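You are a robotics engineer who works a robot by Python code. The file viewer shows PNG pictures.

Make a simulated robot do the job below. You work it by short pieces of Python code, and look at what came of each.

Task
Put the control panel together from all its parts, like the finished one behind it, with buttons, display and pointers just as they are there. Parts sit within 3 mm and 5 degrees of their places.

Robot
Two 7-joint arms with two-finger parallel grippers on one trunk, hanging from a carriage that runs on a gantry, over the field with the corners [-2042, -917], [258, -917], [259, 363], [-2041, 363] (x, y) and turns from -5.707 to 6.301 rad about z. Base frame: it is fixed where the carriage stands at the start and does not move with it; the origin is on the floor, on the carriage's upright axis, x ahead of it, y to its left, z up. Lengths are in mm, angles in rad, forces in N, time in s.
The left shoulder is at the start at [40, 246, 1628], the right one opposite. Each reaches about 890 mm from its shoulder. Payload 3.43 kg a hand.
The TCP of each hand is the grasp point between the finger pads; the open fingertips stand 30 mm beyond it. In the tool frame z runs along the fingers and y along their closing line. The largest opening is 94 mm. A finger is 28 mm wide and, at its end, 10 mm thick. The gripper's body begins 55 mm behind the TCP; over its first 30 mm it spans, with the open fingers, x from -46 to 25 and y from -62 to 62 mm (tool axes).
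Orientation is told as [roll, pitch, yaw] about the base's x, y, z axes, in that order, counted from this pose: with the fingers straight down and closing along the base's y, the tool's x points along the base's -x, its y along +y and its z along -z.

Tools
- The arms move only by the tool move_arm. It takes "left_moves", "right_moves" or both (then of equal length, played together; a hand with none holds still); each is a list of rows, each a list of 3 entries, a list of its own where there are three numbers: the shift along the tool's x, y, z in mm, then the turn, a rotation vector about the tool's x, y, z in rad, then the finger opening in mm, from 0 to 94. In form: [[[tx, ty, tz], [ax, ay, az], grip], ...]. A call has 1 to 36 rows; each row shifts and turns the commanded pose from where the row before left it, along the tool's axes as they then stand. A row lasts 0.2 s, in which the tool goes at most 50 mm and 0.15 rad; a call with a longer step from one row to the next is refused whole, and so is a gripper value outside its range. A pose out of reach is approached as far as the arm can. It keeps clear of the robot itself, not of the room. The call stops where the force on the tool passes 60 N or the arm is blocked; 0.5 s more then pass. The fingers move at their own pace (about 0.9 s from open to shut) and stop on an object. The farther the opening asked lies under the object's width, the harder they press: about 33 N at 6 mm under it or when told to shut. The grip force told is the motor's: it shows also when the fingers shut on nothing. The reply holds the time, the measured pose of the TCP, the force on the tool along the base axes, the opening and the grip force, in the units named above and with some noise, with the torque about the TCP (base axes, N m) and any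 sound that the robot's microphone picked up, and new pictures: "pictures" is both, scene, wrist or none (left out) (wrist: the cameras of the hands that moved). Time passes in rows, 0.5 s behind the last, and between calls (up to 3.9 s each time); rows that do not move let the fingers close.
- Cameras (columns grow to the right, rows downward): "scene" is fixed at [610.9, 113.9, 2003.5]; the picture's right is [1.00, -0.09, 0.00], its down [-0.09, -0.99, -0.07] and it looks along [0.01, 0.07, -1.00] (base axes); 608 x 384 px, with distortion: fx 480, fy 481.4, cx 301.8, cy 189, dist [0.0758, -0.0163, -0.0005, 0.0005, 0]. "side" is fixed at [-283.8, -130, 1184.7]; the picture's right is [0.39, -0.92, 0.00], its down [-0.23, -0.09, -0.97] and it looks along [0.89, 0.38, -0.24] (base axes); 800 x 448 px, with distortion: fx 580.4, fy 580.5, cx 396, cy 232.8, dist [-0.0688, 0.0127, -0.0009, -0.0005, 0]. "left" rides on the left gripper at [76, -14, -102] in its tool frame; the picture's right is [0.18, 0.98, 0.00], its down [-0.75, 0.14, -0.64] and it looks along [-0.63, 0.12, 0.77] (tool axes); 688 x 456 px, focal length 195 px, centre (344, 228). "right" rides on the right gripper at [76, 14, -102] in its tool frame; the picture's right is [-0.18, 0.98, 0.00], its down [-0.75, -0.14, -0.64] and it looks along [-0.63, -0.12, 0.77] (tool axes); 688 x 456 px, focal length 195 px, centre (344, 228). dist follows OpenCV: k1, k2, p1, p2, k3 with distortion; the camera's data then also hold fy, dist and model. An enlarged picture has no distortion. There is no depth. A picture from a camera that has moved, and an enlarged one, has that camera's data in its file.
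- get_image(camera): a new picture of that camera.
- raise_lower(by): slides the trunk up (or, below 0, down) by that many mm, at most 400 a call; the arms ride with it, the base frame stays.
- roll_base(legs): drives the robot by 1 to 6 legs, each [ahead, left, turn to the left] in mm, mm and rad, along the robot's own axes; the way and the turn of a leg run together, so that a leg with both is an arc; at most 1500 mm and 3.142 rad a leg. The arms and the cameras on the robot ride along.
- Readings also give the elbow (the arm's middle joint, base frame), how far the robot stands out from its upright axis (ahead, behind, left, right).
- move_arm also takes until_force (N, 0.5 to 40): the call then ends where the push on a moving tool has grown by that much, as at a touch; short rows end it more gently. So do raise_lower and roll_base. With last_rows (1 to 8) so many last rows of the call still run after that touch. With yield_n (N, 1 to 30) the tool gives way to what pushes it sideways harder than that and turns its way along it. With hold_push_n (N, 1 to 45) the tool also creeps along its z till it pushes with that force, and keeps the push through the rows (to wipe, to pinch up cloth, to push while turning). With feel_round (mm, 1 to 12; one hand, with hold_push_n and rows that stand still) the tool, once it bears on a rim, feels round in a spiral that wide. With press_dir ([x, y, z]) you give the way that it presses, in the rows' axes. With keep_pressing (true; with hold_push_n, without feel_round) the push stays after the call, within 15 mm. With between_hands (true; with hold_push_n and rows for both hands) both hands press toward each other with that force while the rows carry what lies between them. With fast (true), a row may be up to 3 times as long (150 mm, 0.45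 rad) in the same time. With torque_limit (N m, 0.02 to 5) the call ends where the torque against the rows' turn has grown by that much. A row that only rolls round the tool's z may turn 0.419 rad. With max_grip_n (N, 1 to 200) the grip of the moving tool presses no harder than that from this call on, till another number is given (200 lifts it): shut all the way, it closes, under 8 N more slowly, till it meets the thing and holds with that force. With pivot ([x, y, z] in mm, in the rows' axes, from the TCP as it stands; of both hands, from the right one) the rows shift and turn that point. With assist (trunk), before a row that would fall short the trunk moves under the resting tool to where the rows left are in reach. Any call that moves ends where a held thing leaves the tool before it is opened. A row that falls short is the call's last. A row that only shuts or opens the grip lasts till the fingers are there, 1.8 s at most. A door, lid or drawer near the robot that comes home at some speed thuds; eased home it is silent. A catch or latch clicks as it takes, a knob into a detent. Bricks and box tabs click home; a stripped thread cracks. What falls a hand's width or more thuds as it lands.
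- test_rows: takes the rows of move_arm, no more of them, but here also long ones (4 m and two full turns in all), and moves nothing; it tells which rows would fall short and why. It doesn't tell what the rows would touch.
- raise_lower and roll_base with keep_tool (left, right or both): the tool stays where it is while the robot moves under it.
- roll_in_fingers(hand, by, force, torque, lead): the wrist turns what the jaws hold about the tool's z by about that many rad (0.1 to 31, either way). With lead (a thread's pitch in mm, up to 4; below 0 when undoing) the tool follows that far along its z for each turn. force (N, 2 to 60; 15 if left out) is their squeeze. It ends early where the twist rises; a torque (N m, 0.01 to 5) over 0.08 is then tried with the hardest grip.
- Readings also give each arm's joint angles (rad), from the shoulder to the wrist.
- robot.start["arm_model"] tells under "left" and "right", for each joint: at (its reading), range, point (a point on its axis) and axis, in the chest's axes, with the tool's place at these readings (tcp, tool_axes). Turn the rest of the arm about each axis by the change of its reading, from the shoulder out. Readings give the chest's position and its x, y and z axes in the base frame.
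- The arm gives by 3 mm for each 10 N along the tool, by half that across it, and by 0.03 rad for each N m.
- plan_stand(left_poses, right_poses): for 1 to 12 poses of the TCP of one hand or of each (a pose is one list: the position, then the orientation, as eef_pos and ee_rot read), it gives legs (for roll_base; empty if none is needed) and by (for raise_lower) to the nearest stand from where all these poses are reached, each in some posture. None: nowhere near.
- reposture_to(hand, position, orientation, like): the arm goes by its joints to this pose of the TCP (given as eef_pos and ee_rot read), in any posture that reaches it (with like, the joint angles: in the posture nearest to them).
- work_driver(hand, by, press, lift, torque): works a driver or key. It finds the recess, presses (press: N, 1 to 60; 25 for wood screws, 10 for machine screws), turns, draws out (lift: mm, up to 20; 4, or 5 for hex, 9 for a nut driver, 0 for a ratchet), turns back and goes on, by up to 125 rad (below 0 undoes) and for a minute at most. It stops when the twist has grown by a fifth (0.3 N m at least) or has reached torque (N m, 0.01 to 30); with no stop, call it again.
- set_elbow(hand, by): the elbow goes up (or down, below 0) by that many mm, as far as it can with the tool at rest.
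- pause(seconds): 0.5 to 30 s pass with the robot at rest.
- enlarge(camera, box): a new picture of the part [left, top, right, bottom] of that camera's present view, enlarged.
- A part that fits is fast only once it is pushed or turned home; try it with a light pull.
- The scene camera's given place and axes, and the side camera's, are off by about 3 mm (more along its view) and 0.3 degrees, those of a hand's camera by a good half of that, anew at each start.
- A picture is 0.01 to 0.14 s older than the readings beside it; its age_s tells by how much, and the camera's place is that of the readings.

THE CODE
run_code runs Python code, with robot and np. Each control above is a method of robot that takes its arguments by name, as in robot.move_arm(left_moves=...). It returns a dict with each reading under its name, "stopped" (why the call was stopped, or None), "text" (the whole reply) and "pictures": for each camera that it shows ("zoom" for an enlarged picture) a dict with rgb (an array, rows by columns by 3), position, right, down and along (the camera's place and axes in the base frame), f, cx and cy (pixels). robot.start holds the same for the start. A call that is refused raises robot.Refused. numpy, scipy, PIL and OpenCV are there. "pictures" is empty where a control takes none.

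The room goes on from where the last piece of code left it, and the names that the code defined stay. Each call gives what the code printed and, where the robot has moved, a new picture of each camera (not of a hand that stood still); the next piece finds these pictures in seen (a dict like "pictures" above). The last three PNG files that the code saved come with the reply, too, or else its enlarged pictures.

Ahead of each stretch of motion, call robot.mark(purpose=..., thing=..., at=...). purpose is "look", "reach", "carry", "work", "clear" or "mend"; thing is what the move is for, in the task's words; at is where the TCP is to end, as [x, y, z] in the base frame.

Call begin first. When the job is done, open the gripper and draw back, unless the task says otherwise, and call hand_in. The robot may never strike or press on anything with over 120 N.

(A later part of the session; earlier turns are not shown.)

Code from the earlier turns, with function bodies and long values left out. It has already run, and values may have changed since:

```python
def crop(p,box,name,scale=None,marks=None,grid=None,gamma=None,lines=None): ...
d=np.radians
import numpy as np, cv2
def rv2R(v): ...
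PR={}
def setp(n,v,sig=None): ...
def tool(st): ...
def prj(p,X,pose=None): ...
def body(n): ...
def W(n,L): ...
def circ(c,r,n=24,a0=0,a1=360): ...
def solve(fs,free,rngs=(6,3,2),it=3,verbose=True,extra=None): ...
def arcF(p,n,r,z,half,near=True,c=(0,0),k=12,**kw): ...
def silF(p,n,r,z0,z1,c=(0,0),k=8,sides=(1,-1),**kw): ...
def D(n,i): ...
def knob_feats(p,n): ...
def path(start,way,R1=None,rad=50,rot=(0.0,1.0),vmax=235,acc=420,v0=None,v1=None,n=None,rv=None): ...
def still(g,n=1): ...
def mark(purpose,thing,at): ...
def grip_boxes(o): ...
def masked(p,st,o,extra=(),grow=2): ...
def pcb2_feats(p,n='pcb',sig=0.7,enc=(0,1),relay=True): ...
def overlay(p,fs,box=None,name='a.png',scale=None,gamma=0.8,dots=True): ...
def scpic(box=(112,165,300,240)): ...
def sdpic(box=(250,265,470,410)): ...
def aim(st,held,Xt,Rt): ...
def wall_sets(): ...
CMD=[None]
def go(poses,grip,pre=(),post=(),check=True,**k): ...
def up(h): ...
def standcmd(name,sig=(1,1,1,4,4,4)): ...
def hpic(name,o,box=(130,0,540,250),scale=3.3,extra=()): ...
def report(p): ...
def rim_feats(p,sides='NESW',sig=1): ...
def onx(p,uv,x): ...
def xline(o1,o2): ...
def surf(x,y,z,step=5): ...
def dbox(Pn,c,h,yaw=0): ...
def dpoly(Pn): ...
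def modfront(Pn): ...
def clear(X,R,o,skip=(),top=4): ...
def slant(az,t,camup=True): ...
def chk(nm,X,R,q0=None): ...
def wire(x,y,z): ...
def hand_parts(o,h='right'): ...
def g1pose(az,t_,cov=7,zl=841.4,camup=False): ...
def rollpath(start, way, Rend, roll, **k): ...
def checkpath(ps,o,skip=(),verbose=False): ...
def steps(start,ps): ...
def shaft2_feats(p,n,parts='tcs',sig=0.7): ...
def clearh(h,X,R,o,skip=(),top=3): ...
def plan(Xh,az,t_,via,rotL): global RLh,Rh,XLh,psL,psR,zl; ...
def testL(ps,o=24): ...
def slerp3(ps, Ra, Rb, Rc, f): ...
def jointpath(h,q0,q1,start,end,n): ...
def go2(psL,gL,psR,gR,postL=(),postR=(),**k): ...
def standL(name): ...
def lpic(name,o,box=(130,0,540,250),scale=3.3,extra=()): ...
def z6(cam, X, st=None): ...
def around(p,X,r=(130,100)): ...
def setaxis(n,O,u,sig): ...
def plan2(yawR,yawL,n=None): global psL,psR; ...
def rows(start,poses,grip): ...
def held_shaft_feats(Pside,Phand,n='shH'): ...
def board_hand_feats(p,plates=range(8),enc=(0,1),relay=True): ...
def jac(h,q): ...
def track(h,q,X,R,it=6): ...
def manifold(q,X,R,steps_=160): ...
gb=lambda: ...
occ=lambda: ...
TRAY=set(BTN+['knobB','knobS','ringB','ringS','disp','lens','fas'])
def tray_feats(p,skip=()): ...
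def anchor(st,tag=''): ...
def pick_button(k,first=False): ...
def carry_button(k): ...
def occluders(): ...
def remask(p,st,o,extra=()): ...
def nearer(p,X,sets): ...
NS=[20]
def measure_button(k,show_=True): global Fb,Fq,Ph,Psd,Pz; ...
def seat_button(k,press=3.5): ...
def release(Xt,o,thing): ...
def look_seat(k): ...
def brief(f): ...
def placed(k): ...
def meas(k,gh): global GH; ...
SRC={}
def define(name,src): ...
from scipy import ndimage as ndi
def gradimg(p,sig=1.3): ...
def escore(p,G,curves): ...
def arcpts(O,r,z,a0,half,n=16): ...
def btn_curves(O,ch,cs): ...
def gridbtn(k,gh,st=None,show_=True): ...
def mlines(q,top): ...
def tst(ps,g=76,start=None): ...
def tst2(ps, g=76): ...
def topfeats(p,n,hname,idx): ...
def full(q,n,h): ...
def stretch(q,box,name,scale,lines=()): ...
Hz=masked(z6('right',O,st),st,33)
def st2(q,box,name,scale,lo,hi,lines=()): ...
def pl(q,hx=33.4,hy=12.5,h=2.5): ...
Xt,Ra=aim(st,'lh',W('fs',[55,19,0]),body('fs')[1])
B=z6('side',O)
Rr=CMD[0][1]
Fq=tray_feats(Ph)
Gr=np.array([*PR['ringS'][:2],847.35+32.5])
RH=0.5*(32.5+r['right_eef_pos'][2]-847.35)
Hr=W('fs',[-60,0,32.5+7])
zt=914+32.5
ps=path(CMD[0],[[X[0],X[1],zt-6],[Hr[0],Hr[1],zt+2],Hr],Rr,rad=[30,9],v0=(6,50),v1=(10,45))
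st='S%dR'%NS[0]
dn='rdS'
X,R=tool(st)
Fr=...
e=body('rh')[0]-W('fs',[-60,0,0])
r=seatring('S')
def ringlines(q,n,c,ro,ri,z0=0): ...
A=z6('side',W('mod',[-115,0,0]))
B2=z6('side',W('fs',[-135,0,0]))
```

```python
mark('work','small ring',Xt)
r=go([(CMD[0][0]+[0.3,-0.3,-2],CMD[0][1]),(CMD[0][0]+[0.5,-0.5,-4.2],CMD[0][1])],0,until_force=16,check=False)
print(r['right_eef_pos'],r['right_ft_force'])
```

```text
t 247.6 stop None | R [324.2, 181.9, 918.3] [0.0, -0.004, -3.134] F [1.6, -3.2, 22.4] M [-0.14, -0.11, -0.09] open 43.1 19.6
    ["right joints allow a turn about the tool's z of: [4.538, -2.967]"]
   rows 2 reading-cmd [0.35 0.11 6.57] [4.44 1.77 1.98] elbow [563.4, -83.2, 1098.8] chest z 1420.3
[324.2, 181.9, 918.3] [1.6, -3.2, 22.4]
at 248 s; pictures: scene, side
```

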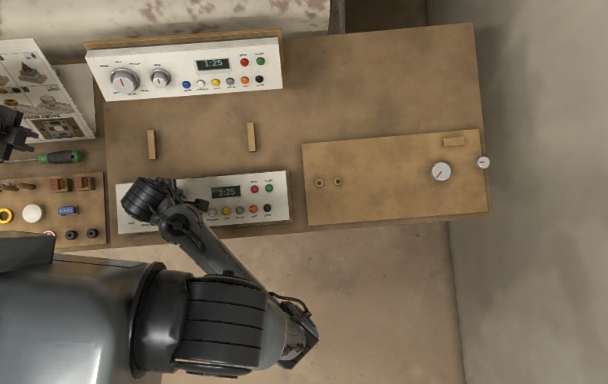

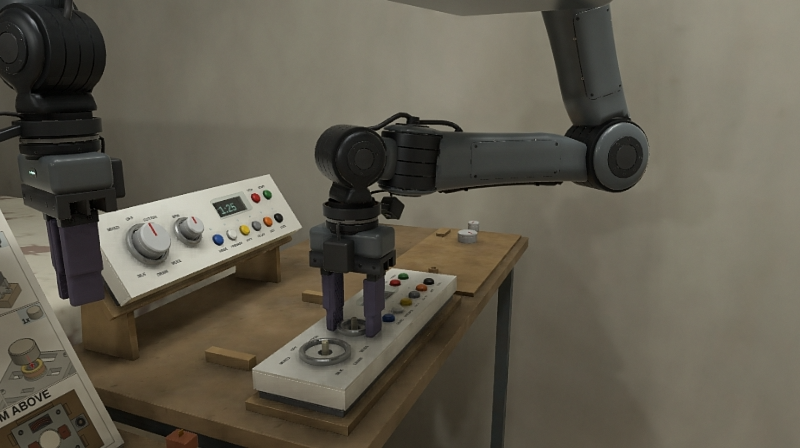

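```python
Xn=np.array([323.5,182.15,918.9]); release(Xn,52,'small ring')
brief('knob_feats')
C=z6('scene',W('mod',[-100,0,20])); A=z6('side',W('mod',[-110,0,15]))
def redpts(q):
    im=q.get('raw',q['rgb']).astype(float); m=(im[...,0]>1.6*im[...,1])&(im[...,0]>1.6*im[...,2])&(im[...,0]>70)
    lab,n=ndi.label(m); return [np.argwhere(lab==i+1)[:,::-1].astype(float) for i in range(n) if (lab==i+1).sum()>60]
def unproj(q,uv,n,z):
    # plane z (body frame) hit by pixel rays, by local inversion of prj
    g=np.array([[x,y,z] for x in np.linspace(-170,-30,8) for y in np.linspace(-30,30,5)]); H,_=cv2.findHomography(prj(q,W(n,g)),g[:,:2])
    return cv2.perspectiveTransform(uv[None],H)[0]
def ptr(q,n,z):
    for uv in redpts(q):
        P=unproj(q,uv,n,z); c=P.mean(0); w,v=np.linalg.eigh(np.cov(P.T)); a=v[:,1]*np.sign(v[1,1])
        print(q['cam'],'centre',c.round(2),'len',(12*w[1])**.5,'dir from +y (deg, ccw)',np.degrees(np.arctan2(-a[0],a[1])).round(2))
import cv2
ptr(C,'mod',25.6); ptr(A,'mod',25.6)
crop(C,[0,0,608,384],'c1.png',scale=2,gamma=1)
```

```text
t 248.6 stop None | R [323.9, 181.3, 918.8] [0.0, -0.004, -3.134] F [0.1, -0.1, 0.1] M [0.02, -0.02, 0.01] open 51.8 0.0
    ["right joints allow a turn about the tool's z of: [4.538, -2.793]"]
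   rows 2 reading-cmd [ 0.4  -0.85 -0.1 ] [4.44 1.77 1.98] elbow [564.0, -88.1, 1095.4] chest z 1420.0
== knob_feats (p, n)

   'kd' n -1 [] + ->k build_list ->out 
   out, p 'cam' [] 'scene' compare_op:bool(!=) pop_jump_if_false:to L1 arcF + NULL p n D + NULL k 0 call2 0 70 3 ('thr',) call6 arcF + NULL p n k build_tuple <code object <lambda> at 0x7f3ccf1ab030, file "<string>", line 21> make_function set_function_attribute:closure D + NULL k 1 call2 45 False 2 ('near', 'thr') call7 + jump_forward:to L2 arcF + NULL p n D + NULL k 0 call2 0 60 3 ('thr',) call6 arcF + NULL p n D + NULL k 0 call2 k build_tuple <code object <lambda> at 0x7f3ccf1ab330, file "<string>", line 21> make_function set_function_attribute:closure 80 False 2 ('near', 'thr') call7 + += ->out 
   p 'cam' [] 'scene' compare_op:bool(!=) pop_jump_if_false:to L3 out silF + NULL p n D + NULL k 0 call2 5 19 call5 += ->out 
   k build_tuple <code object <lambda> at 0x7f3ccf1a7870, file "<string>", line 23> make_function set_function_attribute:closure ->L k build_tuple <code object <lambda> at 0x7f3ccf1a7960, file "<string>", line 23> make_function set_function_attribute:closure ->z 
   (1, -1) get_iter for_iter:to L5 ->sg, out append + NULL|self F + NULL p, sg build_tuple L n z build_tuple <code object <lambda> at 0x7f3ccf4ea5b0, file "<string>", line 24> make_function set_function_attribute:closure set_function_attribute:defaults 'ptr' ('tag',) call3 call1 pop_top jump_backward:to L4 end_for pop_top 
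   out return_value
scene centre [-135.19   10.7 ] len 19.106389299131784 dir from +y (deg, ccw) 0.06
scene centre [-60.25   6.54] len 10.967265598881532 dir from +y (deg, ccw) 0.1
side centre [-60.18   6.52] len 10.955820249967363 dir from +y (deg, ccw) -0.01
side centre [-135.22   10.53] len 18.894072769335917 dir from +y (deg, ccw) 0.14
at 249 s; pictures: scene, right, side, c1.png
```

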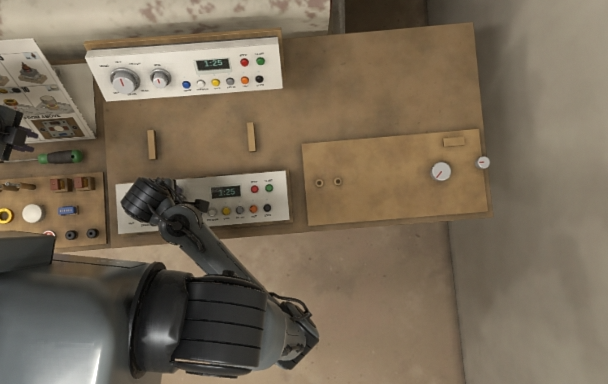

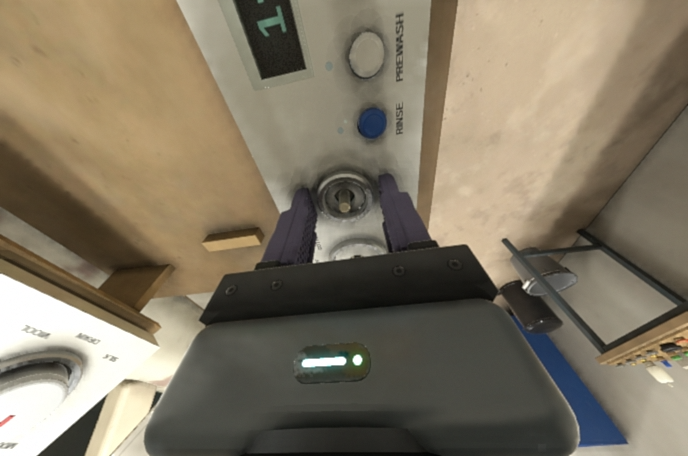

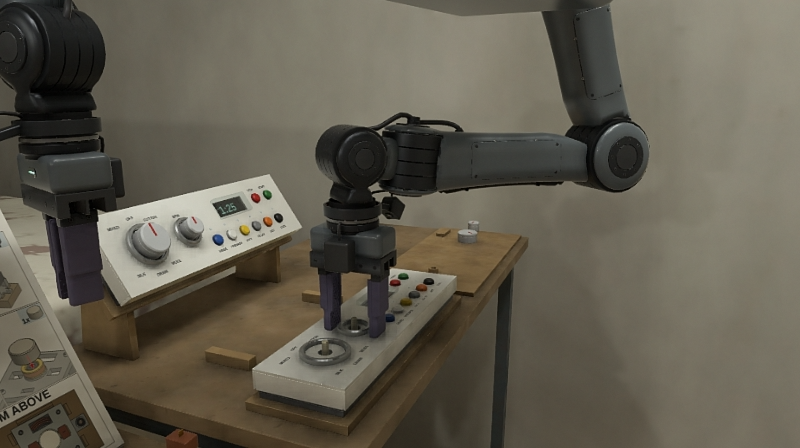

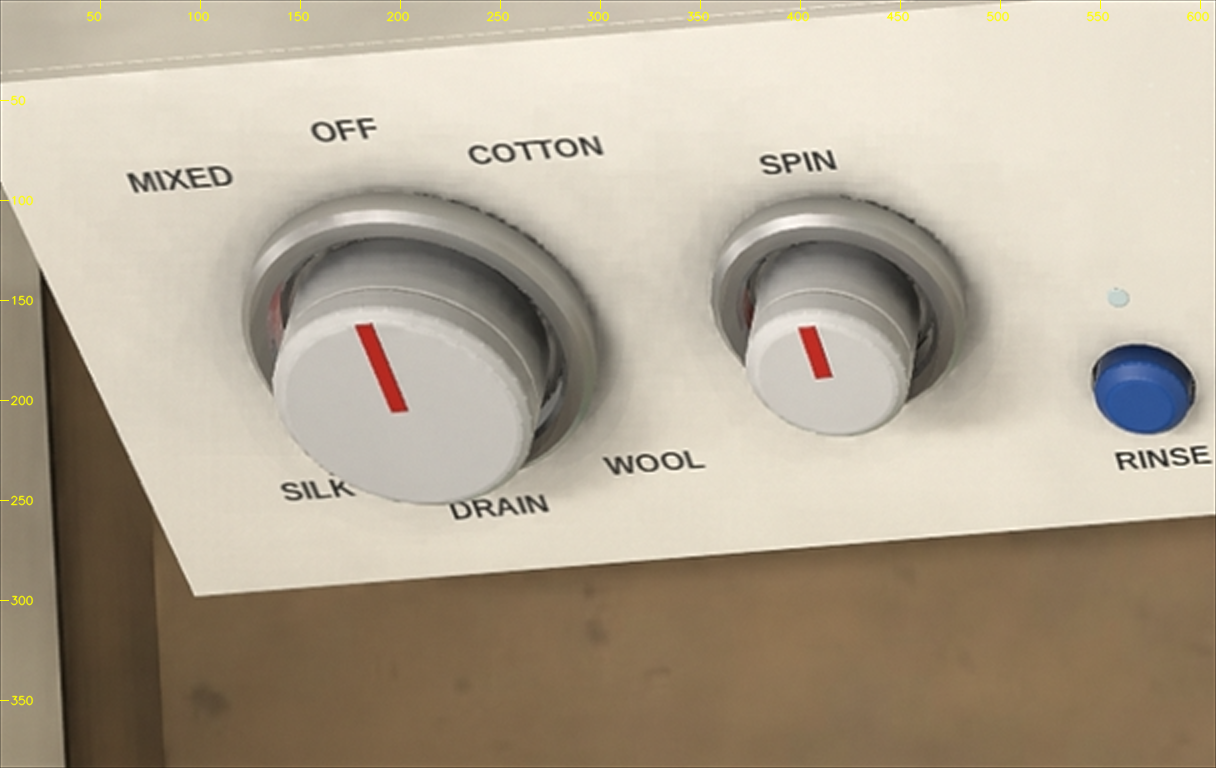

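```python
KH=40.0
def Ryaw(deg): return rv2R(np.array([0,0,d(deg-180)]))@CMD[0][1]
Gk=np.array([*PR['knobB'][:2],847.35+KH]); X=CMD[0][0]; Hk=W('fs',[-135,0,0]); Hk[2]=909.3+KH
for phi in(180,170,160):
    Rk=Ryaw(phi); Rp=Ryaw(phi-135.6)
    p1=path(CMD[0],[X+up(27),Gk+up(52),Gk+up(17)],Rk,rad=[11,25],rot=(30,20),v0=(8,70),v1=(10,60))
    zt=915.5+KH
    for rot in((30,25),(30,200)):
        p2=path((Gk,Rk),[[Gk[0],Gk[1],zt-14],[Hk[0],Hk[1],zt+1],Hk],Rp,rad=[30,5],rot=rot,v0=(6,50),v1=(6,45),rv=np.array([0,0,d(-135.6)]))
        co=p1[2::3]+[(Gk,Rk)]
        print(phi,rot,len(p1),tst2(p1),len(p2),tst2(co+p2[:36-len(co)]))
```

```text
180 (30, 25) 20 OK 25 OK
180 (30, 200) 20 OK 28 OK
170 (30, 25) 20 OK 25 OK
170 (30, 200) 20 OK 28 hort: row 23 (row 23: the arm would meet the robot's body; short by 11.0 mm and 0.052 rad; another posture of the arm reaches t
160 (30, 25) 20 OK 25 OK
160 (30, 200) 20 OK 28 hort: row 22, 23, 24, 25, 26, 27, 28, 29, 30, 31, 32, 33, 34, 35 (row 22: the arm would meet the robot's body; short by 9.0 mm
at 249 s; pictures: scene, side
```

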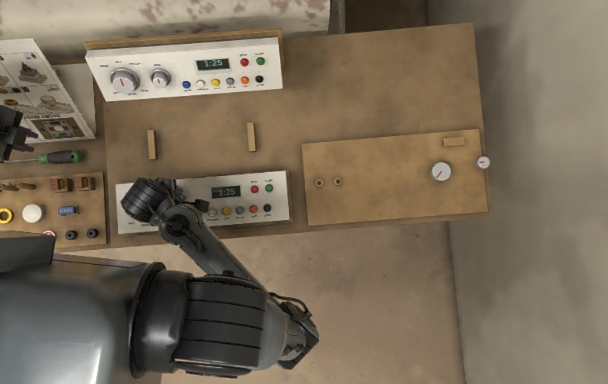

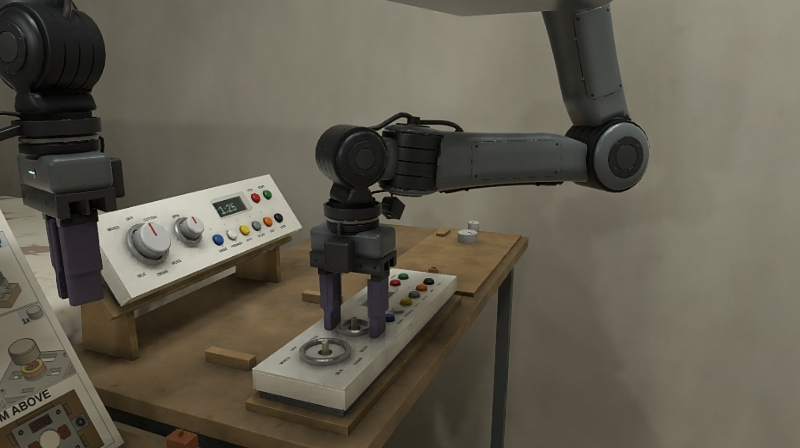

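```python
Rk=Ryaw(180); mark('reach','big knob',Gk)
p1=path(CMD[0],[X+up(27),Gk+up(52),Gk+up(17)],Rk,rad=[11,25],v0=(8,70),v1=(10,60))
r=go(p1,[52,52,52,58])
NS[0]+=1; st='S%dR'%NS[0]
Ph=hpic(st,58,box=(130,20,560,270),scale=3.0)
Fq=knob_feats(Ph,'knobB')+knob_feats(Ph,'knobS')
solve(Fq,[st],(14,9,5,3,2),2); report(Ph)
overlay(Ph,Fq,[200,0,1100,750],'h1.png',scale=1.2,gamma=0.8)
define('shaft_tops','''
def shaft_tops(idx=(0,1)):
    for i in idx:
        c=(-135,-60)[i]; n='sT%d'%i; O=W('fs',[c,0,17.2]); setp(n,[*O,0,0,0],[1.5,1.5,0.7,0.001,12,12])
        C=z6('scene',O); A=z6('side',O)
        fs=silF(A,n,4.0,-11,-2.2,k=8,thr=1.5)+arcF(A,n,2.9,0,55,near=False,k=8,thr=1.5)+arcF(A,n,4.0,-1.3,60,k=8,thr=1.5)+arcF(C,n,4.0,-1.3,80,near=False,k=14,thr=1.5)+silF(C,n,4.0,-9,-2,k=5,thr=1.5)
        solve(fs,[n],(5,3,2),2); print('shaft top - axis',body(n)[0]-W('fs',[c,0,0]))
        overlay(C,fs,around(C,O,(30,30)),'a.png',scale=8,gamma=0.9); overlay(A,fs,around(A,O-up(5),(60,60)),'b.png',scale=4,gamma=0.8)
        a,b=np.array(Image.open('a.png')),np.array(Image.open('b.png')); os.remove('a.png'); os.remove('b.png'); show('t%d.png'%i,a,b)
''')
shaft_tops()
```

```text
t 253.0 stop None | R [948.9, 210.4, 903.7] [0.004, -0.003, -3.138] F [-0.1, 0.6, -0.3] M [-0.01, -0.04, 0.03] open 58.1 0.0
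    ["right joints allow a turn about the tool's z of: [6.283, -2.269]"]
   rows 20 reading-cmd [ 0.07 -0.31 -0.65] [ 0.45  0.75 -2.01] elbow [622.4, 55.6, 1107.1] chest z 1420.3
n 100 median |r| 0.64 prior 3.9
  S44R [ 0.04 -0.85 -1.37  0.51  0.46 -1.58] +- [0.1  0.09 0.12 1.76 1.78 0.57]
true [948.87 209.86 902.98] | cmd-true [-0.04  0.85  1.37] [-0.5 -0.5  1.6] | read-true [0.03 0.54 0.72] [-0.1  0.3 -0.4] | cam-true [ 1.08 -0.94  0.67] [1.6 1.1 0.5]
n 56 median |r| 0.37 prior 0.7
  sT0 [248.61 182.09 905.64   0.    -3.87   9.23] +- [0.08 0.06 0.06 0.   7.97 9.17]
shaft top - axis [ 0.32  0.03 17.23]
n 56 median |r| 0.29 prior 1.3
  sT1 [323.57 182.37 905.62   0.    -7.59  10.81] +- [0.08 0.06 0.06 0.   8.3  9.48]
shaft top - axis [ 0.28  0.21 17.22]
at 253 s; pictures: scene, right, side, h1.png, t0.png, t1.png
```

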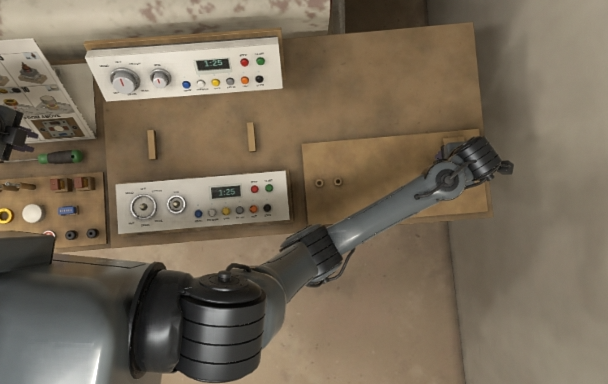

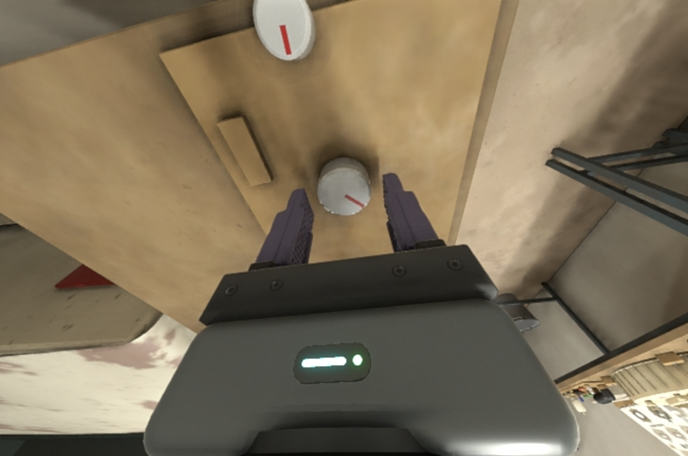

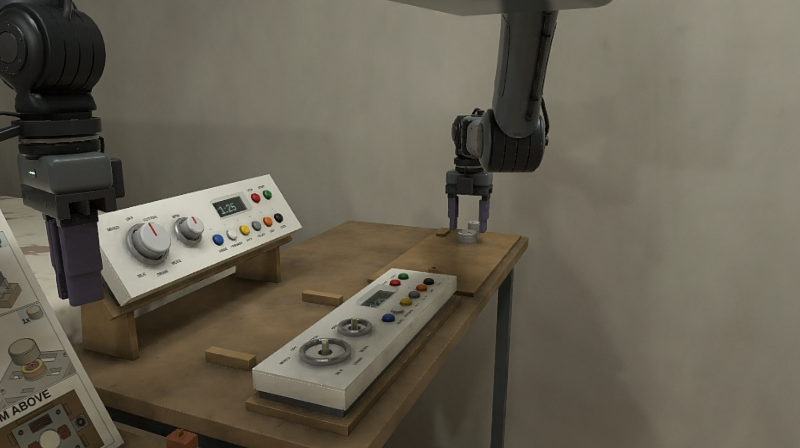

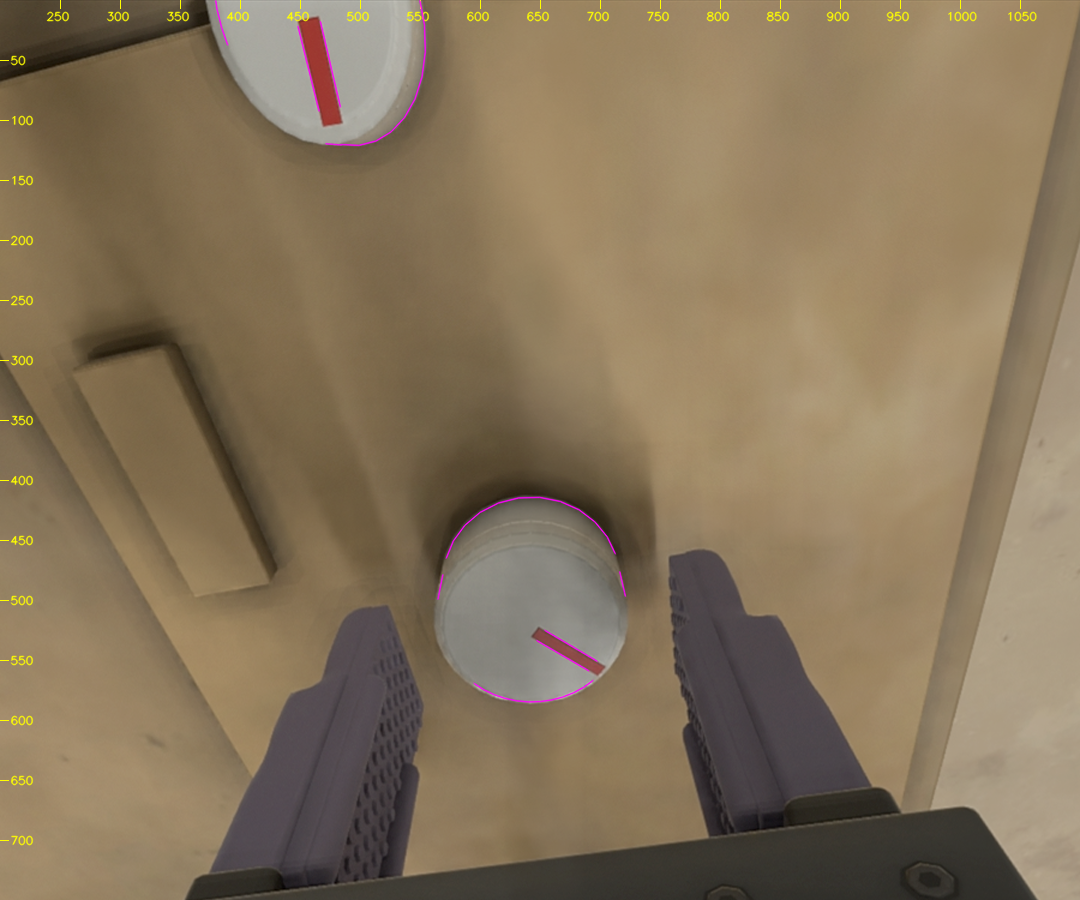

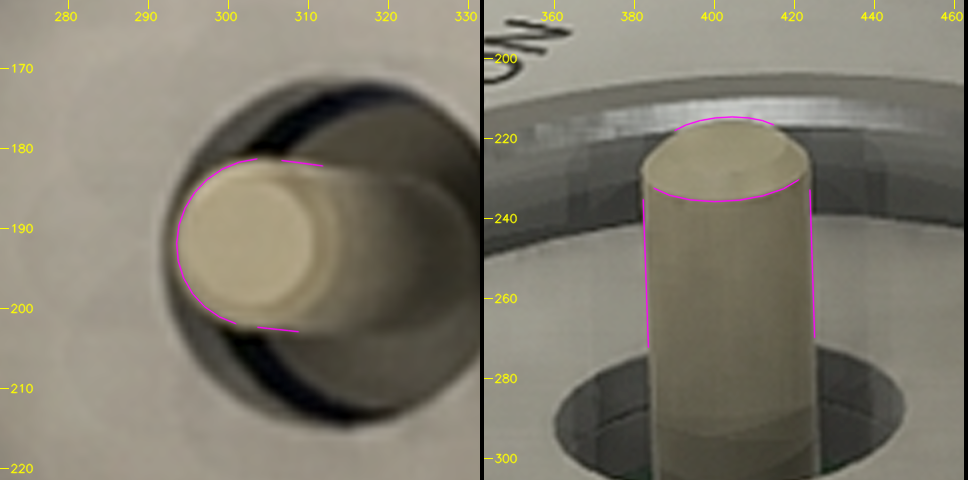

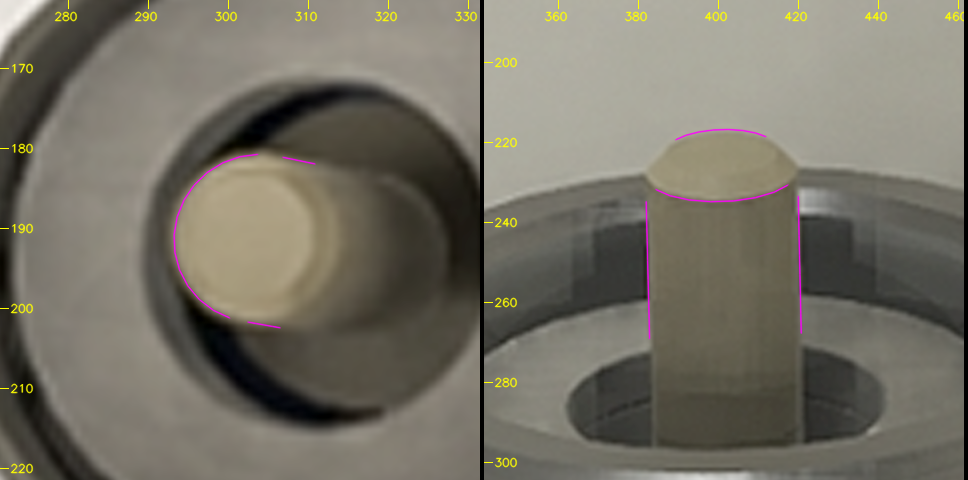

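```python
anchor(st,'knobB pick')
r=go(path(CMD[0],[Gk],Rk,vmax=55),58,post=still(0),max_grip_n=22)
print(r['right_opening'],r['right_grasp_force'],r['right_ft_force']); assert 41<r['right_opening']<45
TRAY.discard('knobB')
Hk=np.array([*PR['sT0'][:2],909.5+KH]); X=CMD[0][0]; mark('carry','big knob',Hk-up(18))
ang=PR['fs'][3]/1000-PR['knobB'][3]/1000; Rp=rv2R(np.array([0,0,ang]))@Rk; zt=915.5+KH
p2=path(CMD[0],[[X[0],X[1],zt-14],[Hk[0],Hk[1],zt+1],Hk],Rp,rad=[30,5],rot=(30,25),v0=(6,50),v1=(6,45),rv=np.array([0,0,ang]))
print([(p[0][0].round(0),(p[0][2]-KH).round(1)) for p in p2])
r=go(p2,0)
NS[0]+=1; st='S%dR'%NS[0]
Ph=hpic(st,43,box=(130,0,560,270),scale=3.0)
O=Hk-up(KH); B=z6('side',O+up(5)); crop(B,around(B,O+up(5),(220,170)),'s1.png',scale=2.6,gamma=0.8)
crop(dict(Ph,rgb=Ph['raw']),[0,0,1500,800],'h1.png',scale=1,gamma=0.9)
```

```text
t 255.0 stop None | R [948.3, 210.9, 886.8] [0.004, -0.003, -3.138] F [-0.4, -0.5, 0.0] M [0.03, 0.0, -0.03] open 42.6 19.7
    ["right joints allow a turn about the tool's z of: [6.283, -2.269]"]
   rows 4 reading-cmd [-0.53  0.19 -0.55] [ 0.45  0.75 -2.01] elbow [622.4, 55.6, 1107.1] chest z 1420.3
42.6 19.7 [-0.4, -0.5, 0.0]
[(np.float64(949.0), np.float64(854.6)), (np.float64(949.0), np.float64(875.8)), (np.float64(939.0), np.float64(896.5)), (np.float64(912.0), np.float64(902.3)), (np.float64(869.0), np.float64(903.2)), (np.float64(830.0), np.float64(904.1)), (np.float64(797.0), np.float64(904.8)), (np.float64(764.0), np.float64(905.4)), (np.float64(732.0), np.float64(906.1)), (np.float64(699.0), np.float64(906.8)), (np.float64(667.0), np.float64(907.5)), (np.float64(634.0), np.float64(908.2)), (np.float64(602.0), np.float64(908.9)), (np.float64(569.0), np.float64(909.6)), (np.float64(537.0), np.float64(910.3)), (np.float64(504.0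), np.float64(911.0)), (np.float64(472.0), np.float64(911.7)), (np.float64(439.0), np.float64(912.4)), (np.float64(407.0), np.float64(913.1)), (np.float64(369.0), np.float64(913.9)), (np.float64(323.0), np.float64(914.9)), (np.float64(287.0), np.float64(915.7)), (np.float64(262.0), np.float64(916.2)), (np.float64(250.0), np.float64(914.8)), (np.float64(249.0), np.float64(909.5))]
t 260.5 stop None | R [248.0, 183.7, 949.6] [0.005, -0.002, 0.776] F [0.2, -0.7, 0.0] M [0.0, 0.01, -0.02] open 42.6 20.1
    ["right joints allow a turn about the tool's z of: [1.745, -1.571]"]
   rows 25 reading-cmd [-0.61  1.61  0.1 ] [ 0.21  0.57 -5.22] elbow [553.8, 2.8, 1084.4] chest z 1420.7
at 260 s; pictures: scene, right, side, s1.png, h1.png
```

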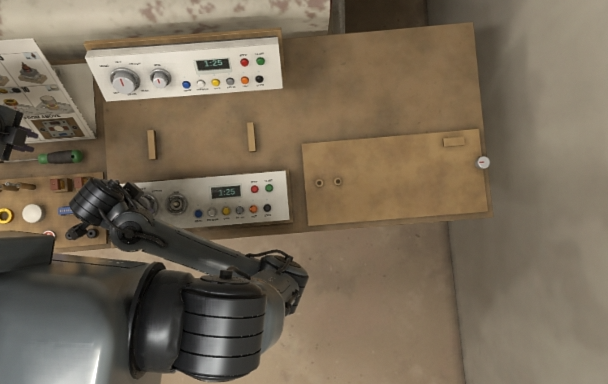

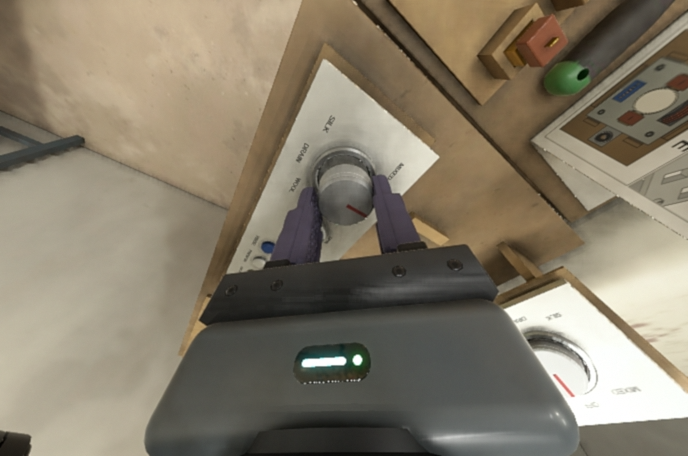

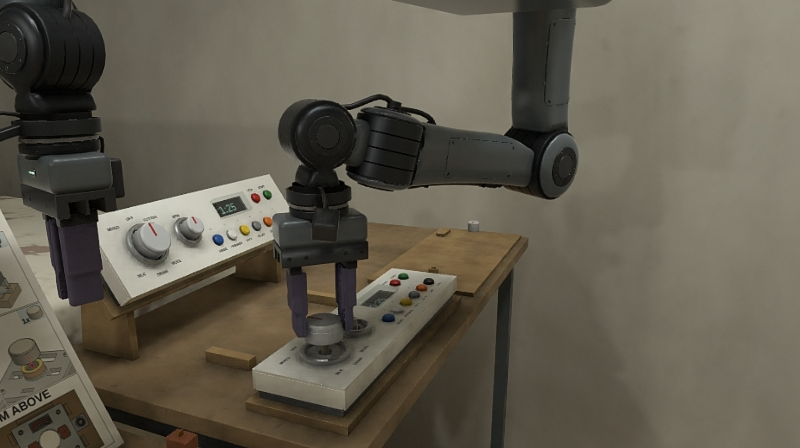

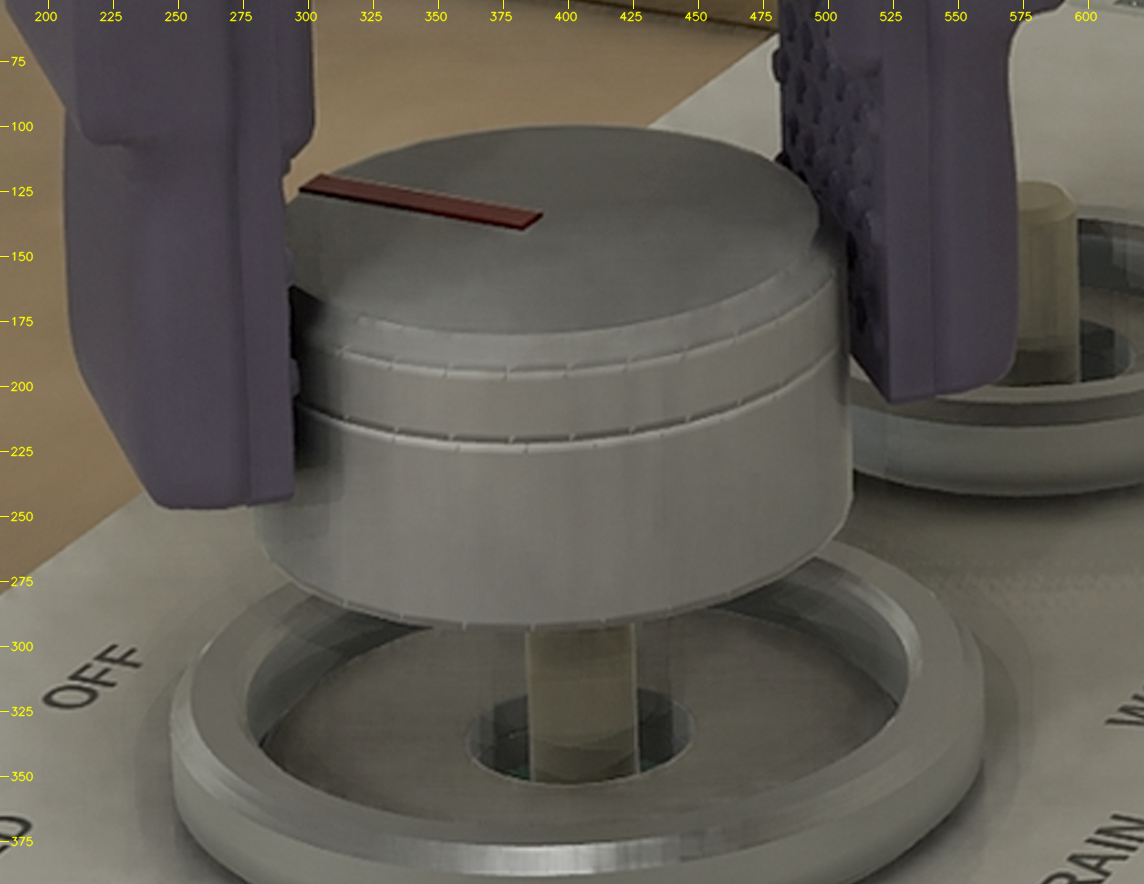

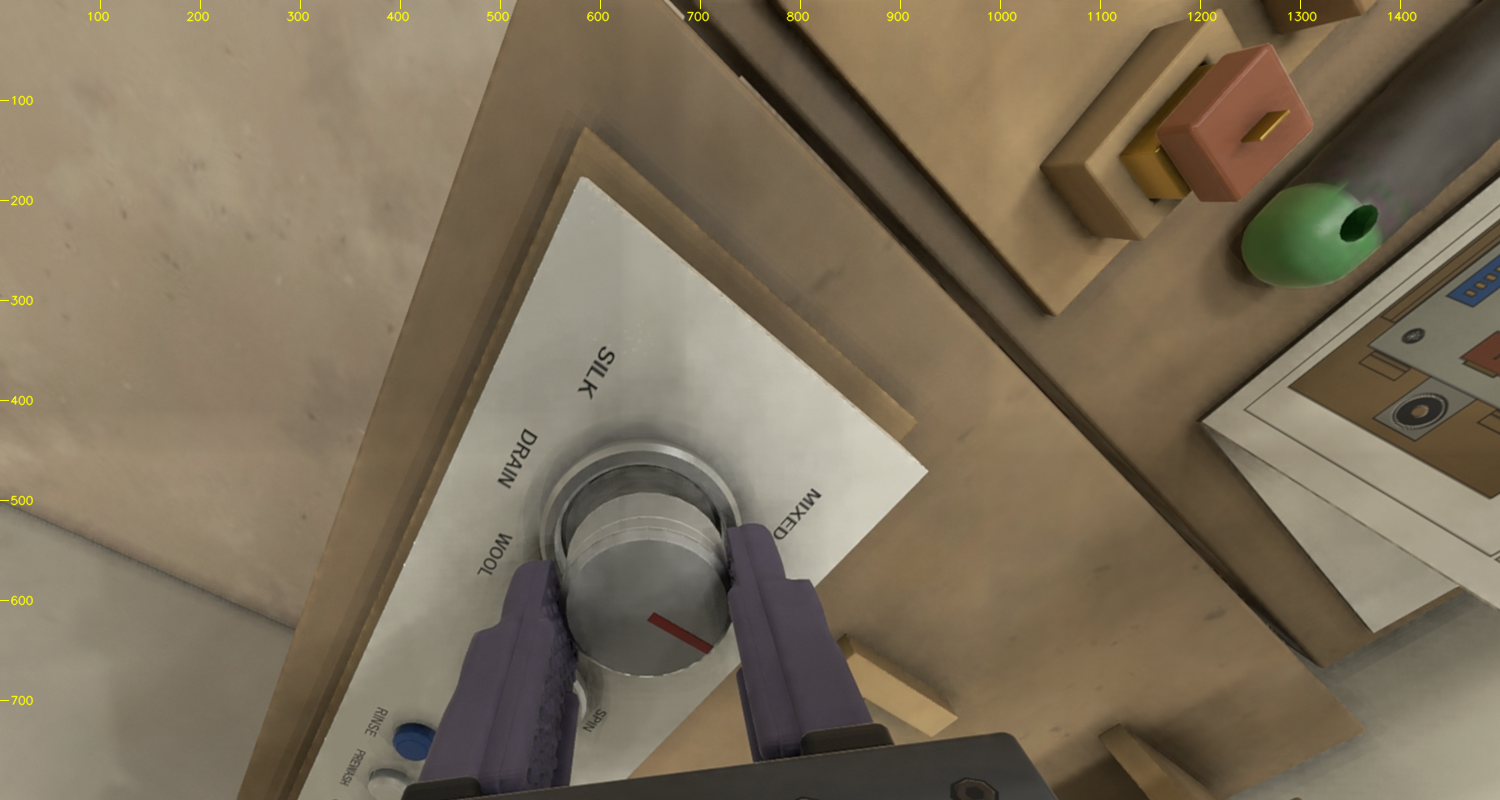

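```python
define('measknob','''
def measknob(which,o,KH,fit_dims=True):
    global Hz,B,Fk,Fq
    i={'B':0,'S':1}[which]; dn='kd'+which; n='kh'+which; R0=PR[dn][0]
    X,R=tool(st); O=X+R[:,2]*KH
    held=[np.vstack([circ(O+up(z),R0+2,20) for z in(-1,24)])]
    Pq=remask(Ph,st,o,held)
    Fq=fas_feats(Pq,'fs',holes=False,window=False)
    solve(Fq,[st],(12,8,5,3,2),2); report(Ph)
    X,R=tool(st); O=X+R[:,2]*KH
    setp(n,[*O,0,0,0],[1.2,1.2,1,60,5,5]); setp('kx',[R0,R0-2,22.0,14.0],[0.25,0.3,0.25,0.4])
    Hz=masked(z6('right',O+up(10),st),st,o); B=remask(z6('side',O+up(8)),st,o,[])
    ptrf=lambda p:[F(p,(lambda s=s:W(n,seg([s*PR[dn][2],2.5,PR['kx'][2]+0.3],[s*PR[dn][2],PR[dn][3]-1,PR['kx'][2]+0.3],8))),tag='ptr') for s in(1,-1)]
    Fk=(silF(B,n,D('kx',0),1,6,k=5,thr=1.5)+arcF(B,n,D('kx',0),0.05,70,k=20,thr=1.5)+arcF(B,n,D('kx',1),D('kx',2),40,near=False,k=14,thr=1.5)
        +arcF(Hz,n,D('kx',0),0.05,60,k=18,thr=1.5)+arcF(Hz,n,D('kx',1),D('kx',2),35,near=False,k=12,thr=1.2)+ptrf(Hz))
    solve(Fk,[n,'kx'],(9,6,4,3,2),2)
    e=body(n)[0]-body('sT%d'%i)[0]; print('knob - shaft top',e,'in tool',R.T@(body(n)[0]-X),'pointer deg',np.degrees((PR[n][3]-PR['fs'][3])/1000))
    ex=lambda q:[prj(q,f.fn()) for f in Fk if f.p is q]
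    crop(dict(Hz,rgb=Hz['raw']),[110,0,580,456],'h1.png',scale=2,lines=ex(Hz),gamma=0.9)
    crop(dict(B,rgb=B['raw']),around(B,O+up(5),(180,150)),'s1.png',scale=3,lines=ex(B)+[prj(B,W(n,seg([0,2,22.3],[0,PR[dn][3],22.3],4)))],gamma=0.8)
    return e
''')
e=measknob('B',42.6,KH-0.4)
```

```text
n 46 median |r| 0.14 prior 0.7
  S45R [-0.31  1.18  0.43  0.49 -0.46 -3.37] +- [0.11 0.14 0.2  1.93 1.75 0.56]
true [248.3  183.27 949.93] | cmd-true [ 0.31 -1.18 -0.43] [-0.5  0.5  3.4] | read-true [-0.3   0.43 -0.33] [-0.3  1.  -1.9] | cam-true [ 0.23 -0.59  1.25] [ 0.2 -1.7 -2.2]
n 81 median |r| 0.38 prior 4.1
  khB [247.48 182.9  909.86 -33.53  -1.49   1.87] +- [0.06 0.07 0.07 6.88 3.27 2.9 ]
  kx [21.84 20.3  21.94 14.  ] +- [0.06 0.09 0.12 0.4 ]
knob - shaft top [-1.13  0.8   4.22] in tool [ 0.96  0.13 40.06] pointer deg -1.9918616759967647
at 260 s; pictures: h1.png, s1.png
```

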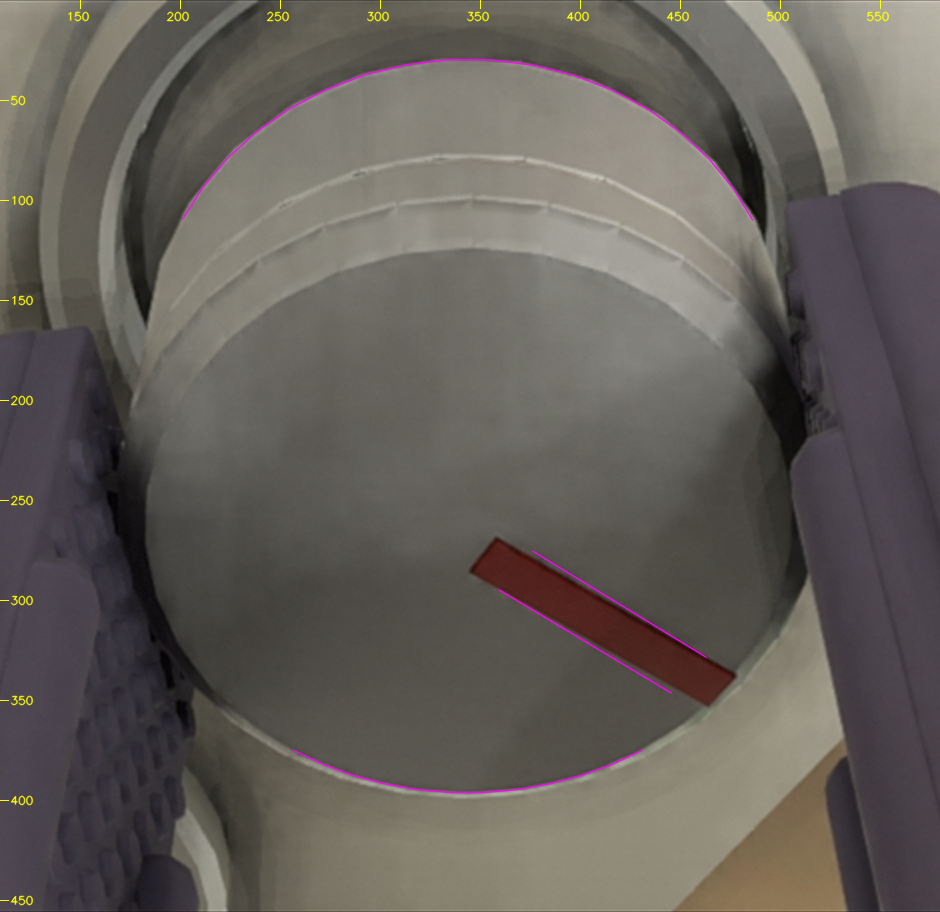

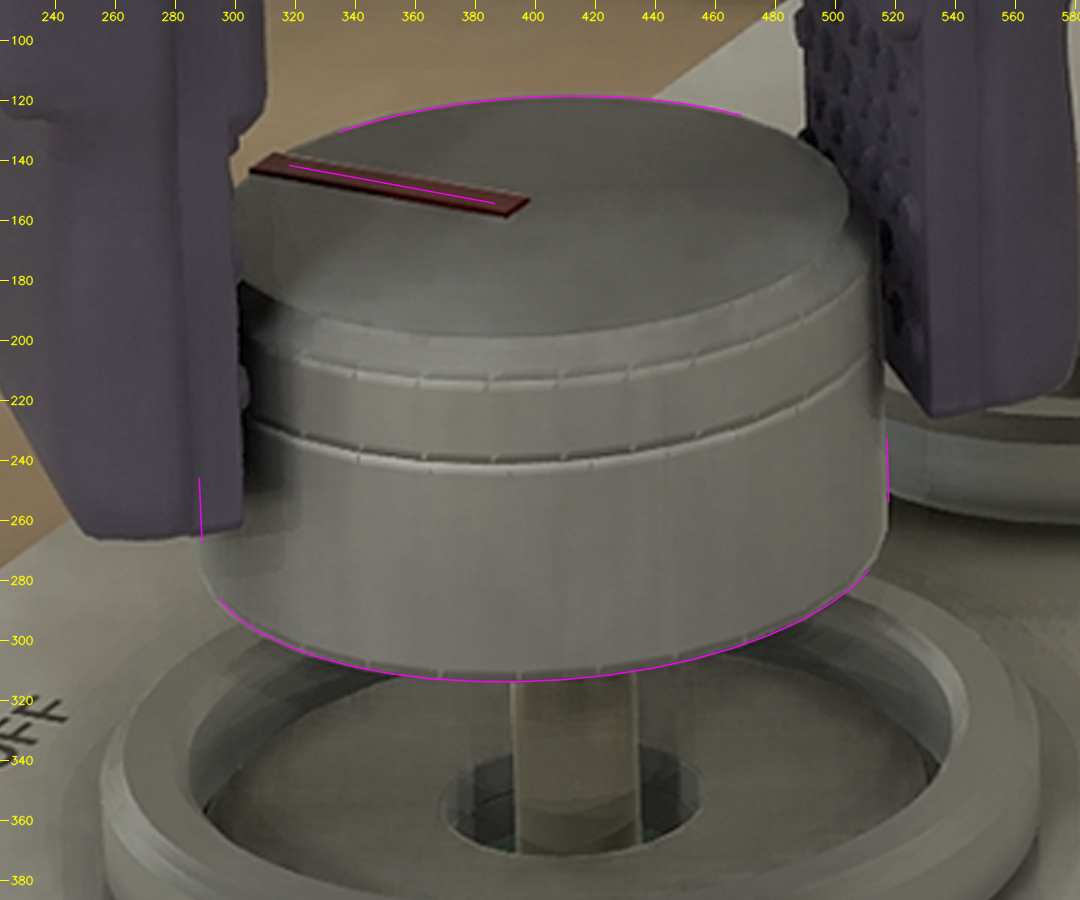

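```python
define('ptr2','''
def ptr2(q,O,yaw0=0.):
    g=np.array([[x,y,0] for x in np.linspace(-25,25,5) for y in np.linspace(-25,25,5)])+O
    H,_=cv2.findHomography(prj(q,g),g[:,:2]-O[:2]); out=[]
    im=q.get('raw',q['rgb']).astype(float); m=(im[...,0]>1.5*im[...,1])&(im[...,0]>1.5*im[...,2])&(im[...,0]>35)
    lab,n=ndi.label(m)
    for i in range(n):
        uv=np.argwhere(lab==i+1)[:,::-1].astype(float)
        if len(uv)<60: continue
        P=cv2.perspectiveTransform(uv[None],H)[0]; c=P.mean(0)
        if np.linalg.norm(c)>16: continue
        w,v=np.linalg.eigh(np.cov(P.T)); a=v[:,1]*np.sign(v[:,1]@c)
        ang=np.degrees(np.arctan2(-a[0],a[1])-yaw0); out.append(ang)
        print(q['cam'],'pointer centre',c.round(2),'len %.1f wid %.1f'%((12*w[1])**.5,(12*w[0])**.5),'angle from +y %.2f'%ang,'(by centroid %.2f)'%np.degrees(np.arctan2(-c[0],c[1])-yaw0))
    return out
''')
O=body('khB')[0]+up(22.3); a1=ptr2(Hz,O); a2=ptr2(B,O)
```

```text
right pointer centre [ 0.32 10.34] len 19.0 wid 3.1 angle from +y -0.23 (by centroid -1.80)
side pointer centre [ 0.44 10.7 ] len 18.9 wid 2.5 angle from +y -0.83 (by centroid -2.35)
at 260 s; pictures: none, as the robot has not moved
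```

```python
define('seatknob','''
def seatknob(which,dxy=(0,0),dyaw=0.):
    global Xt
    i={'B':0,'S':1}[which]; anchor(st,'knob'+which); n='kh'+which
    Xt=CMD[0][0]+body('sT%d'%i)[0]-up(14)-body(n)[0]-np.array([*dxy,0]); Rc=rv2R(np.array([0,0,d(dyaw)]))@CMD[0][1]; h0=CMD[0][0][2]-Xt[2]
    r=go([(Xt+up(h),Rc) for h in (h0-1.5,14.5,12,9,6,3,0.5,-2,-4.2)],0,until_force=18,check=False)
    print(Xt,r['right_eef_pos'],r['right_ft_force'],r['right_moment'])
    O=W('fs',[(-135,-60)[i],0,3.2]); B=z6('side',O+up(10)); R0=PR['kd'+which][0]
    crop(B,around(B,O+up(8),(190,150)),'s1.png',scale=3,gamma=0.8,lines=[prj(B,circ(O+up(22),R0-1.7,48))])
    return r
''')
r=seatknob('B',dxy=(0.2,0),dyaw=0.3)
```

```text
t 262.5 stop None | R [246.9, 183.7, 931.6] [0.0, -0.003, 0.785] F [1.7, -1.5, 12.7] M [-0.07, -0.13, 0.01] open 42.6 19.5
    ["right joints allow a turn about the tool's z of: [1.92, -2.094]", 'heard: snap']
   rows 9 reading-cmd [-2.32  1.23  4.1 ] [-2.62 -3.67 -1.47] elbow [555.9, -4.5, 1084.1] chest z 1421.0
[249.22 182.47 931.7 ] [246.9, 183.7, 931.6] [1.7, -1.5, 12.7] [-0.07, -0.13, 0.01]
at 263 s; pictures: scene, right, side, s1.png
```

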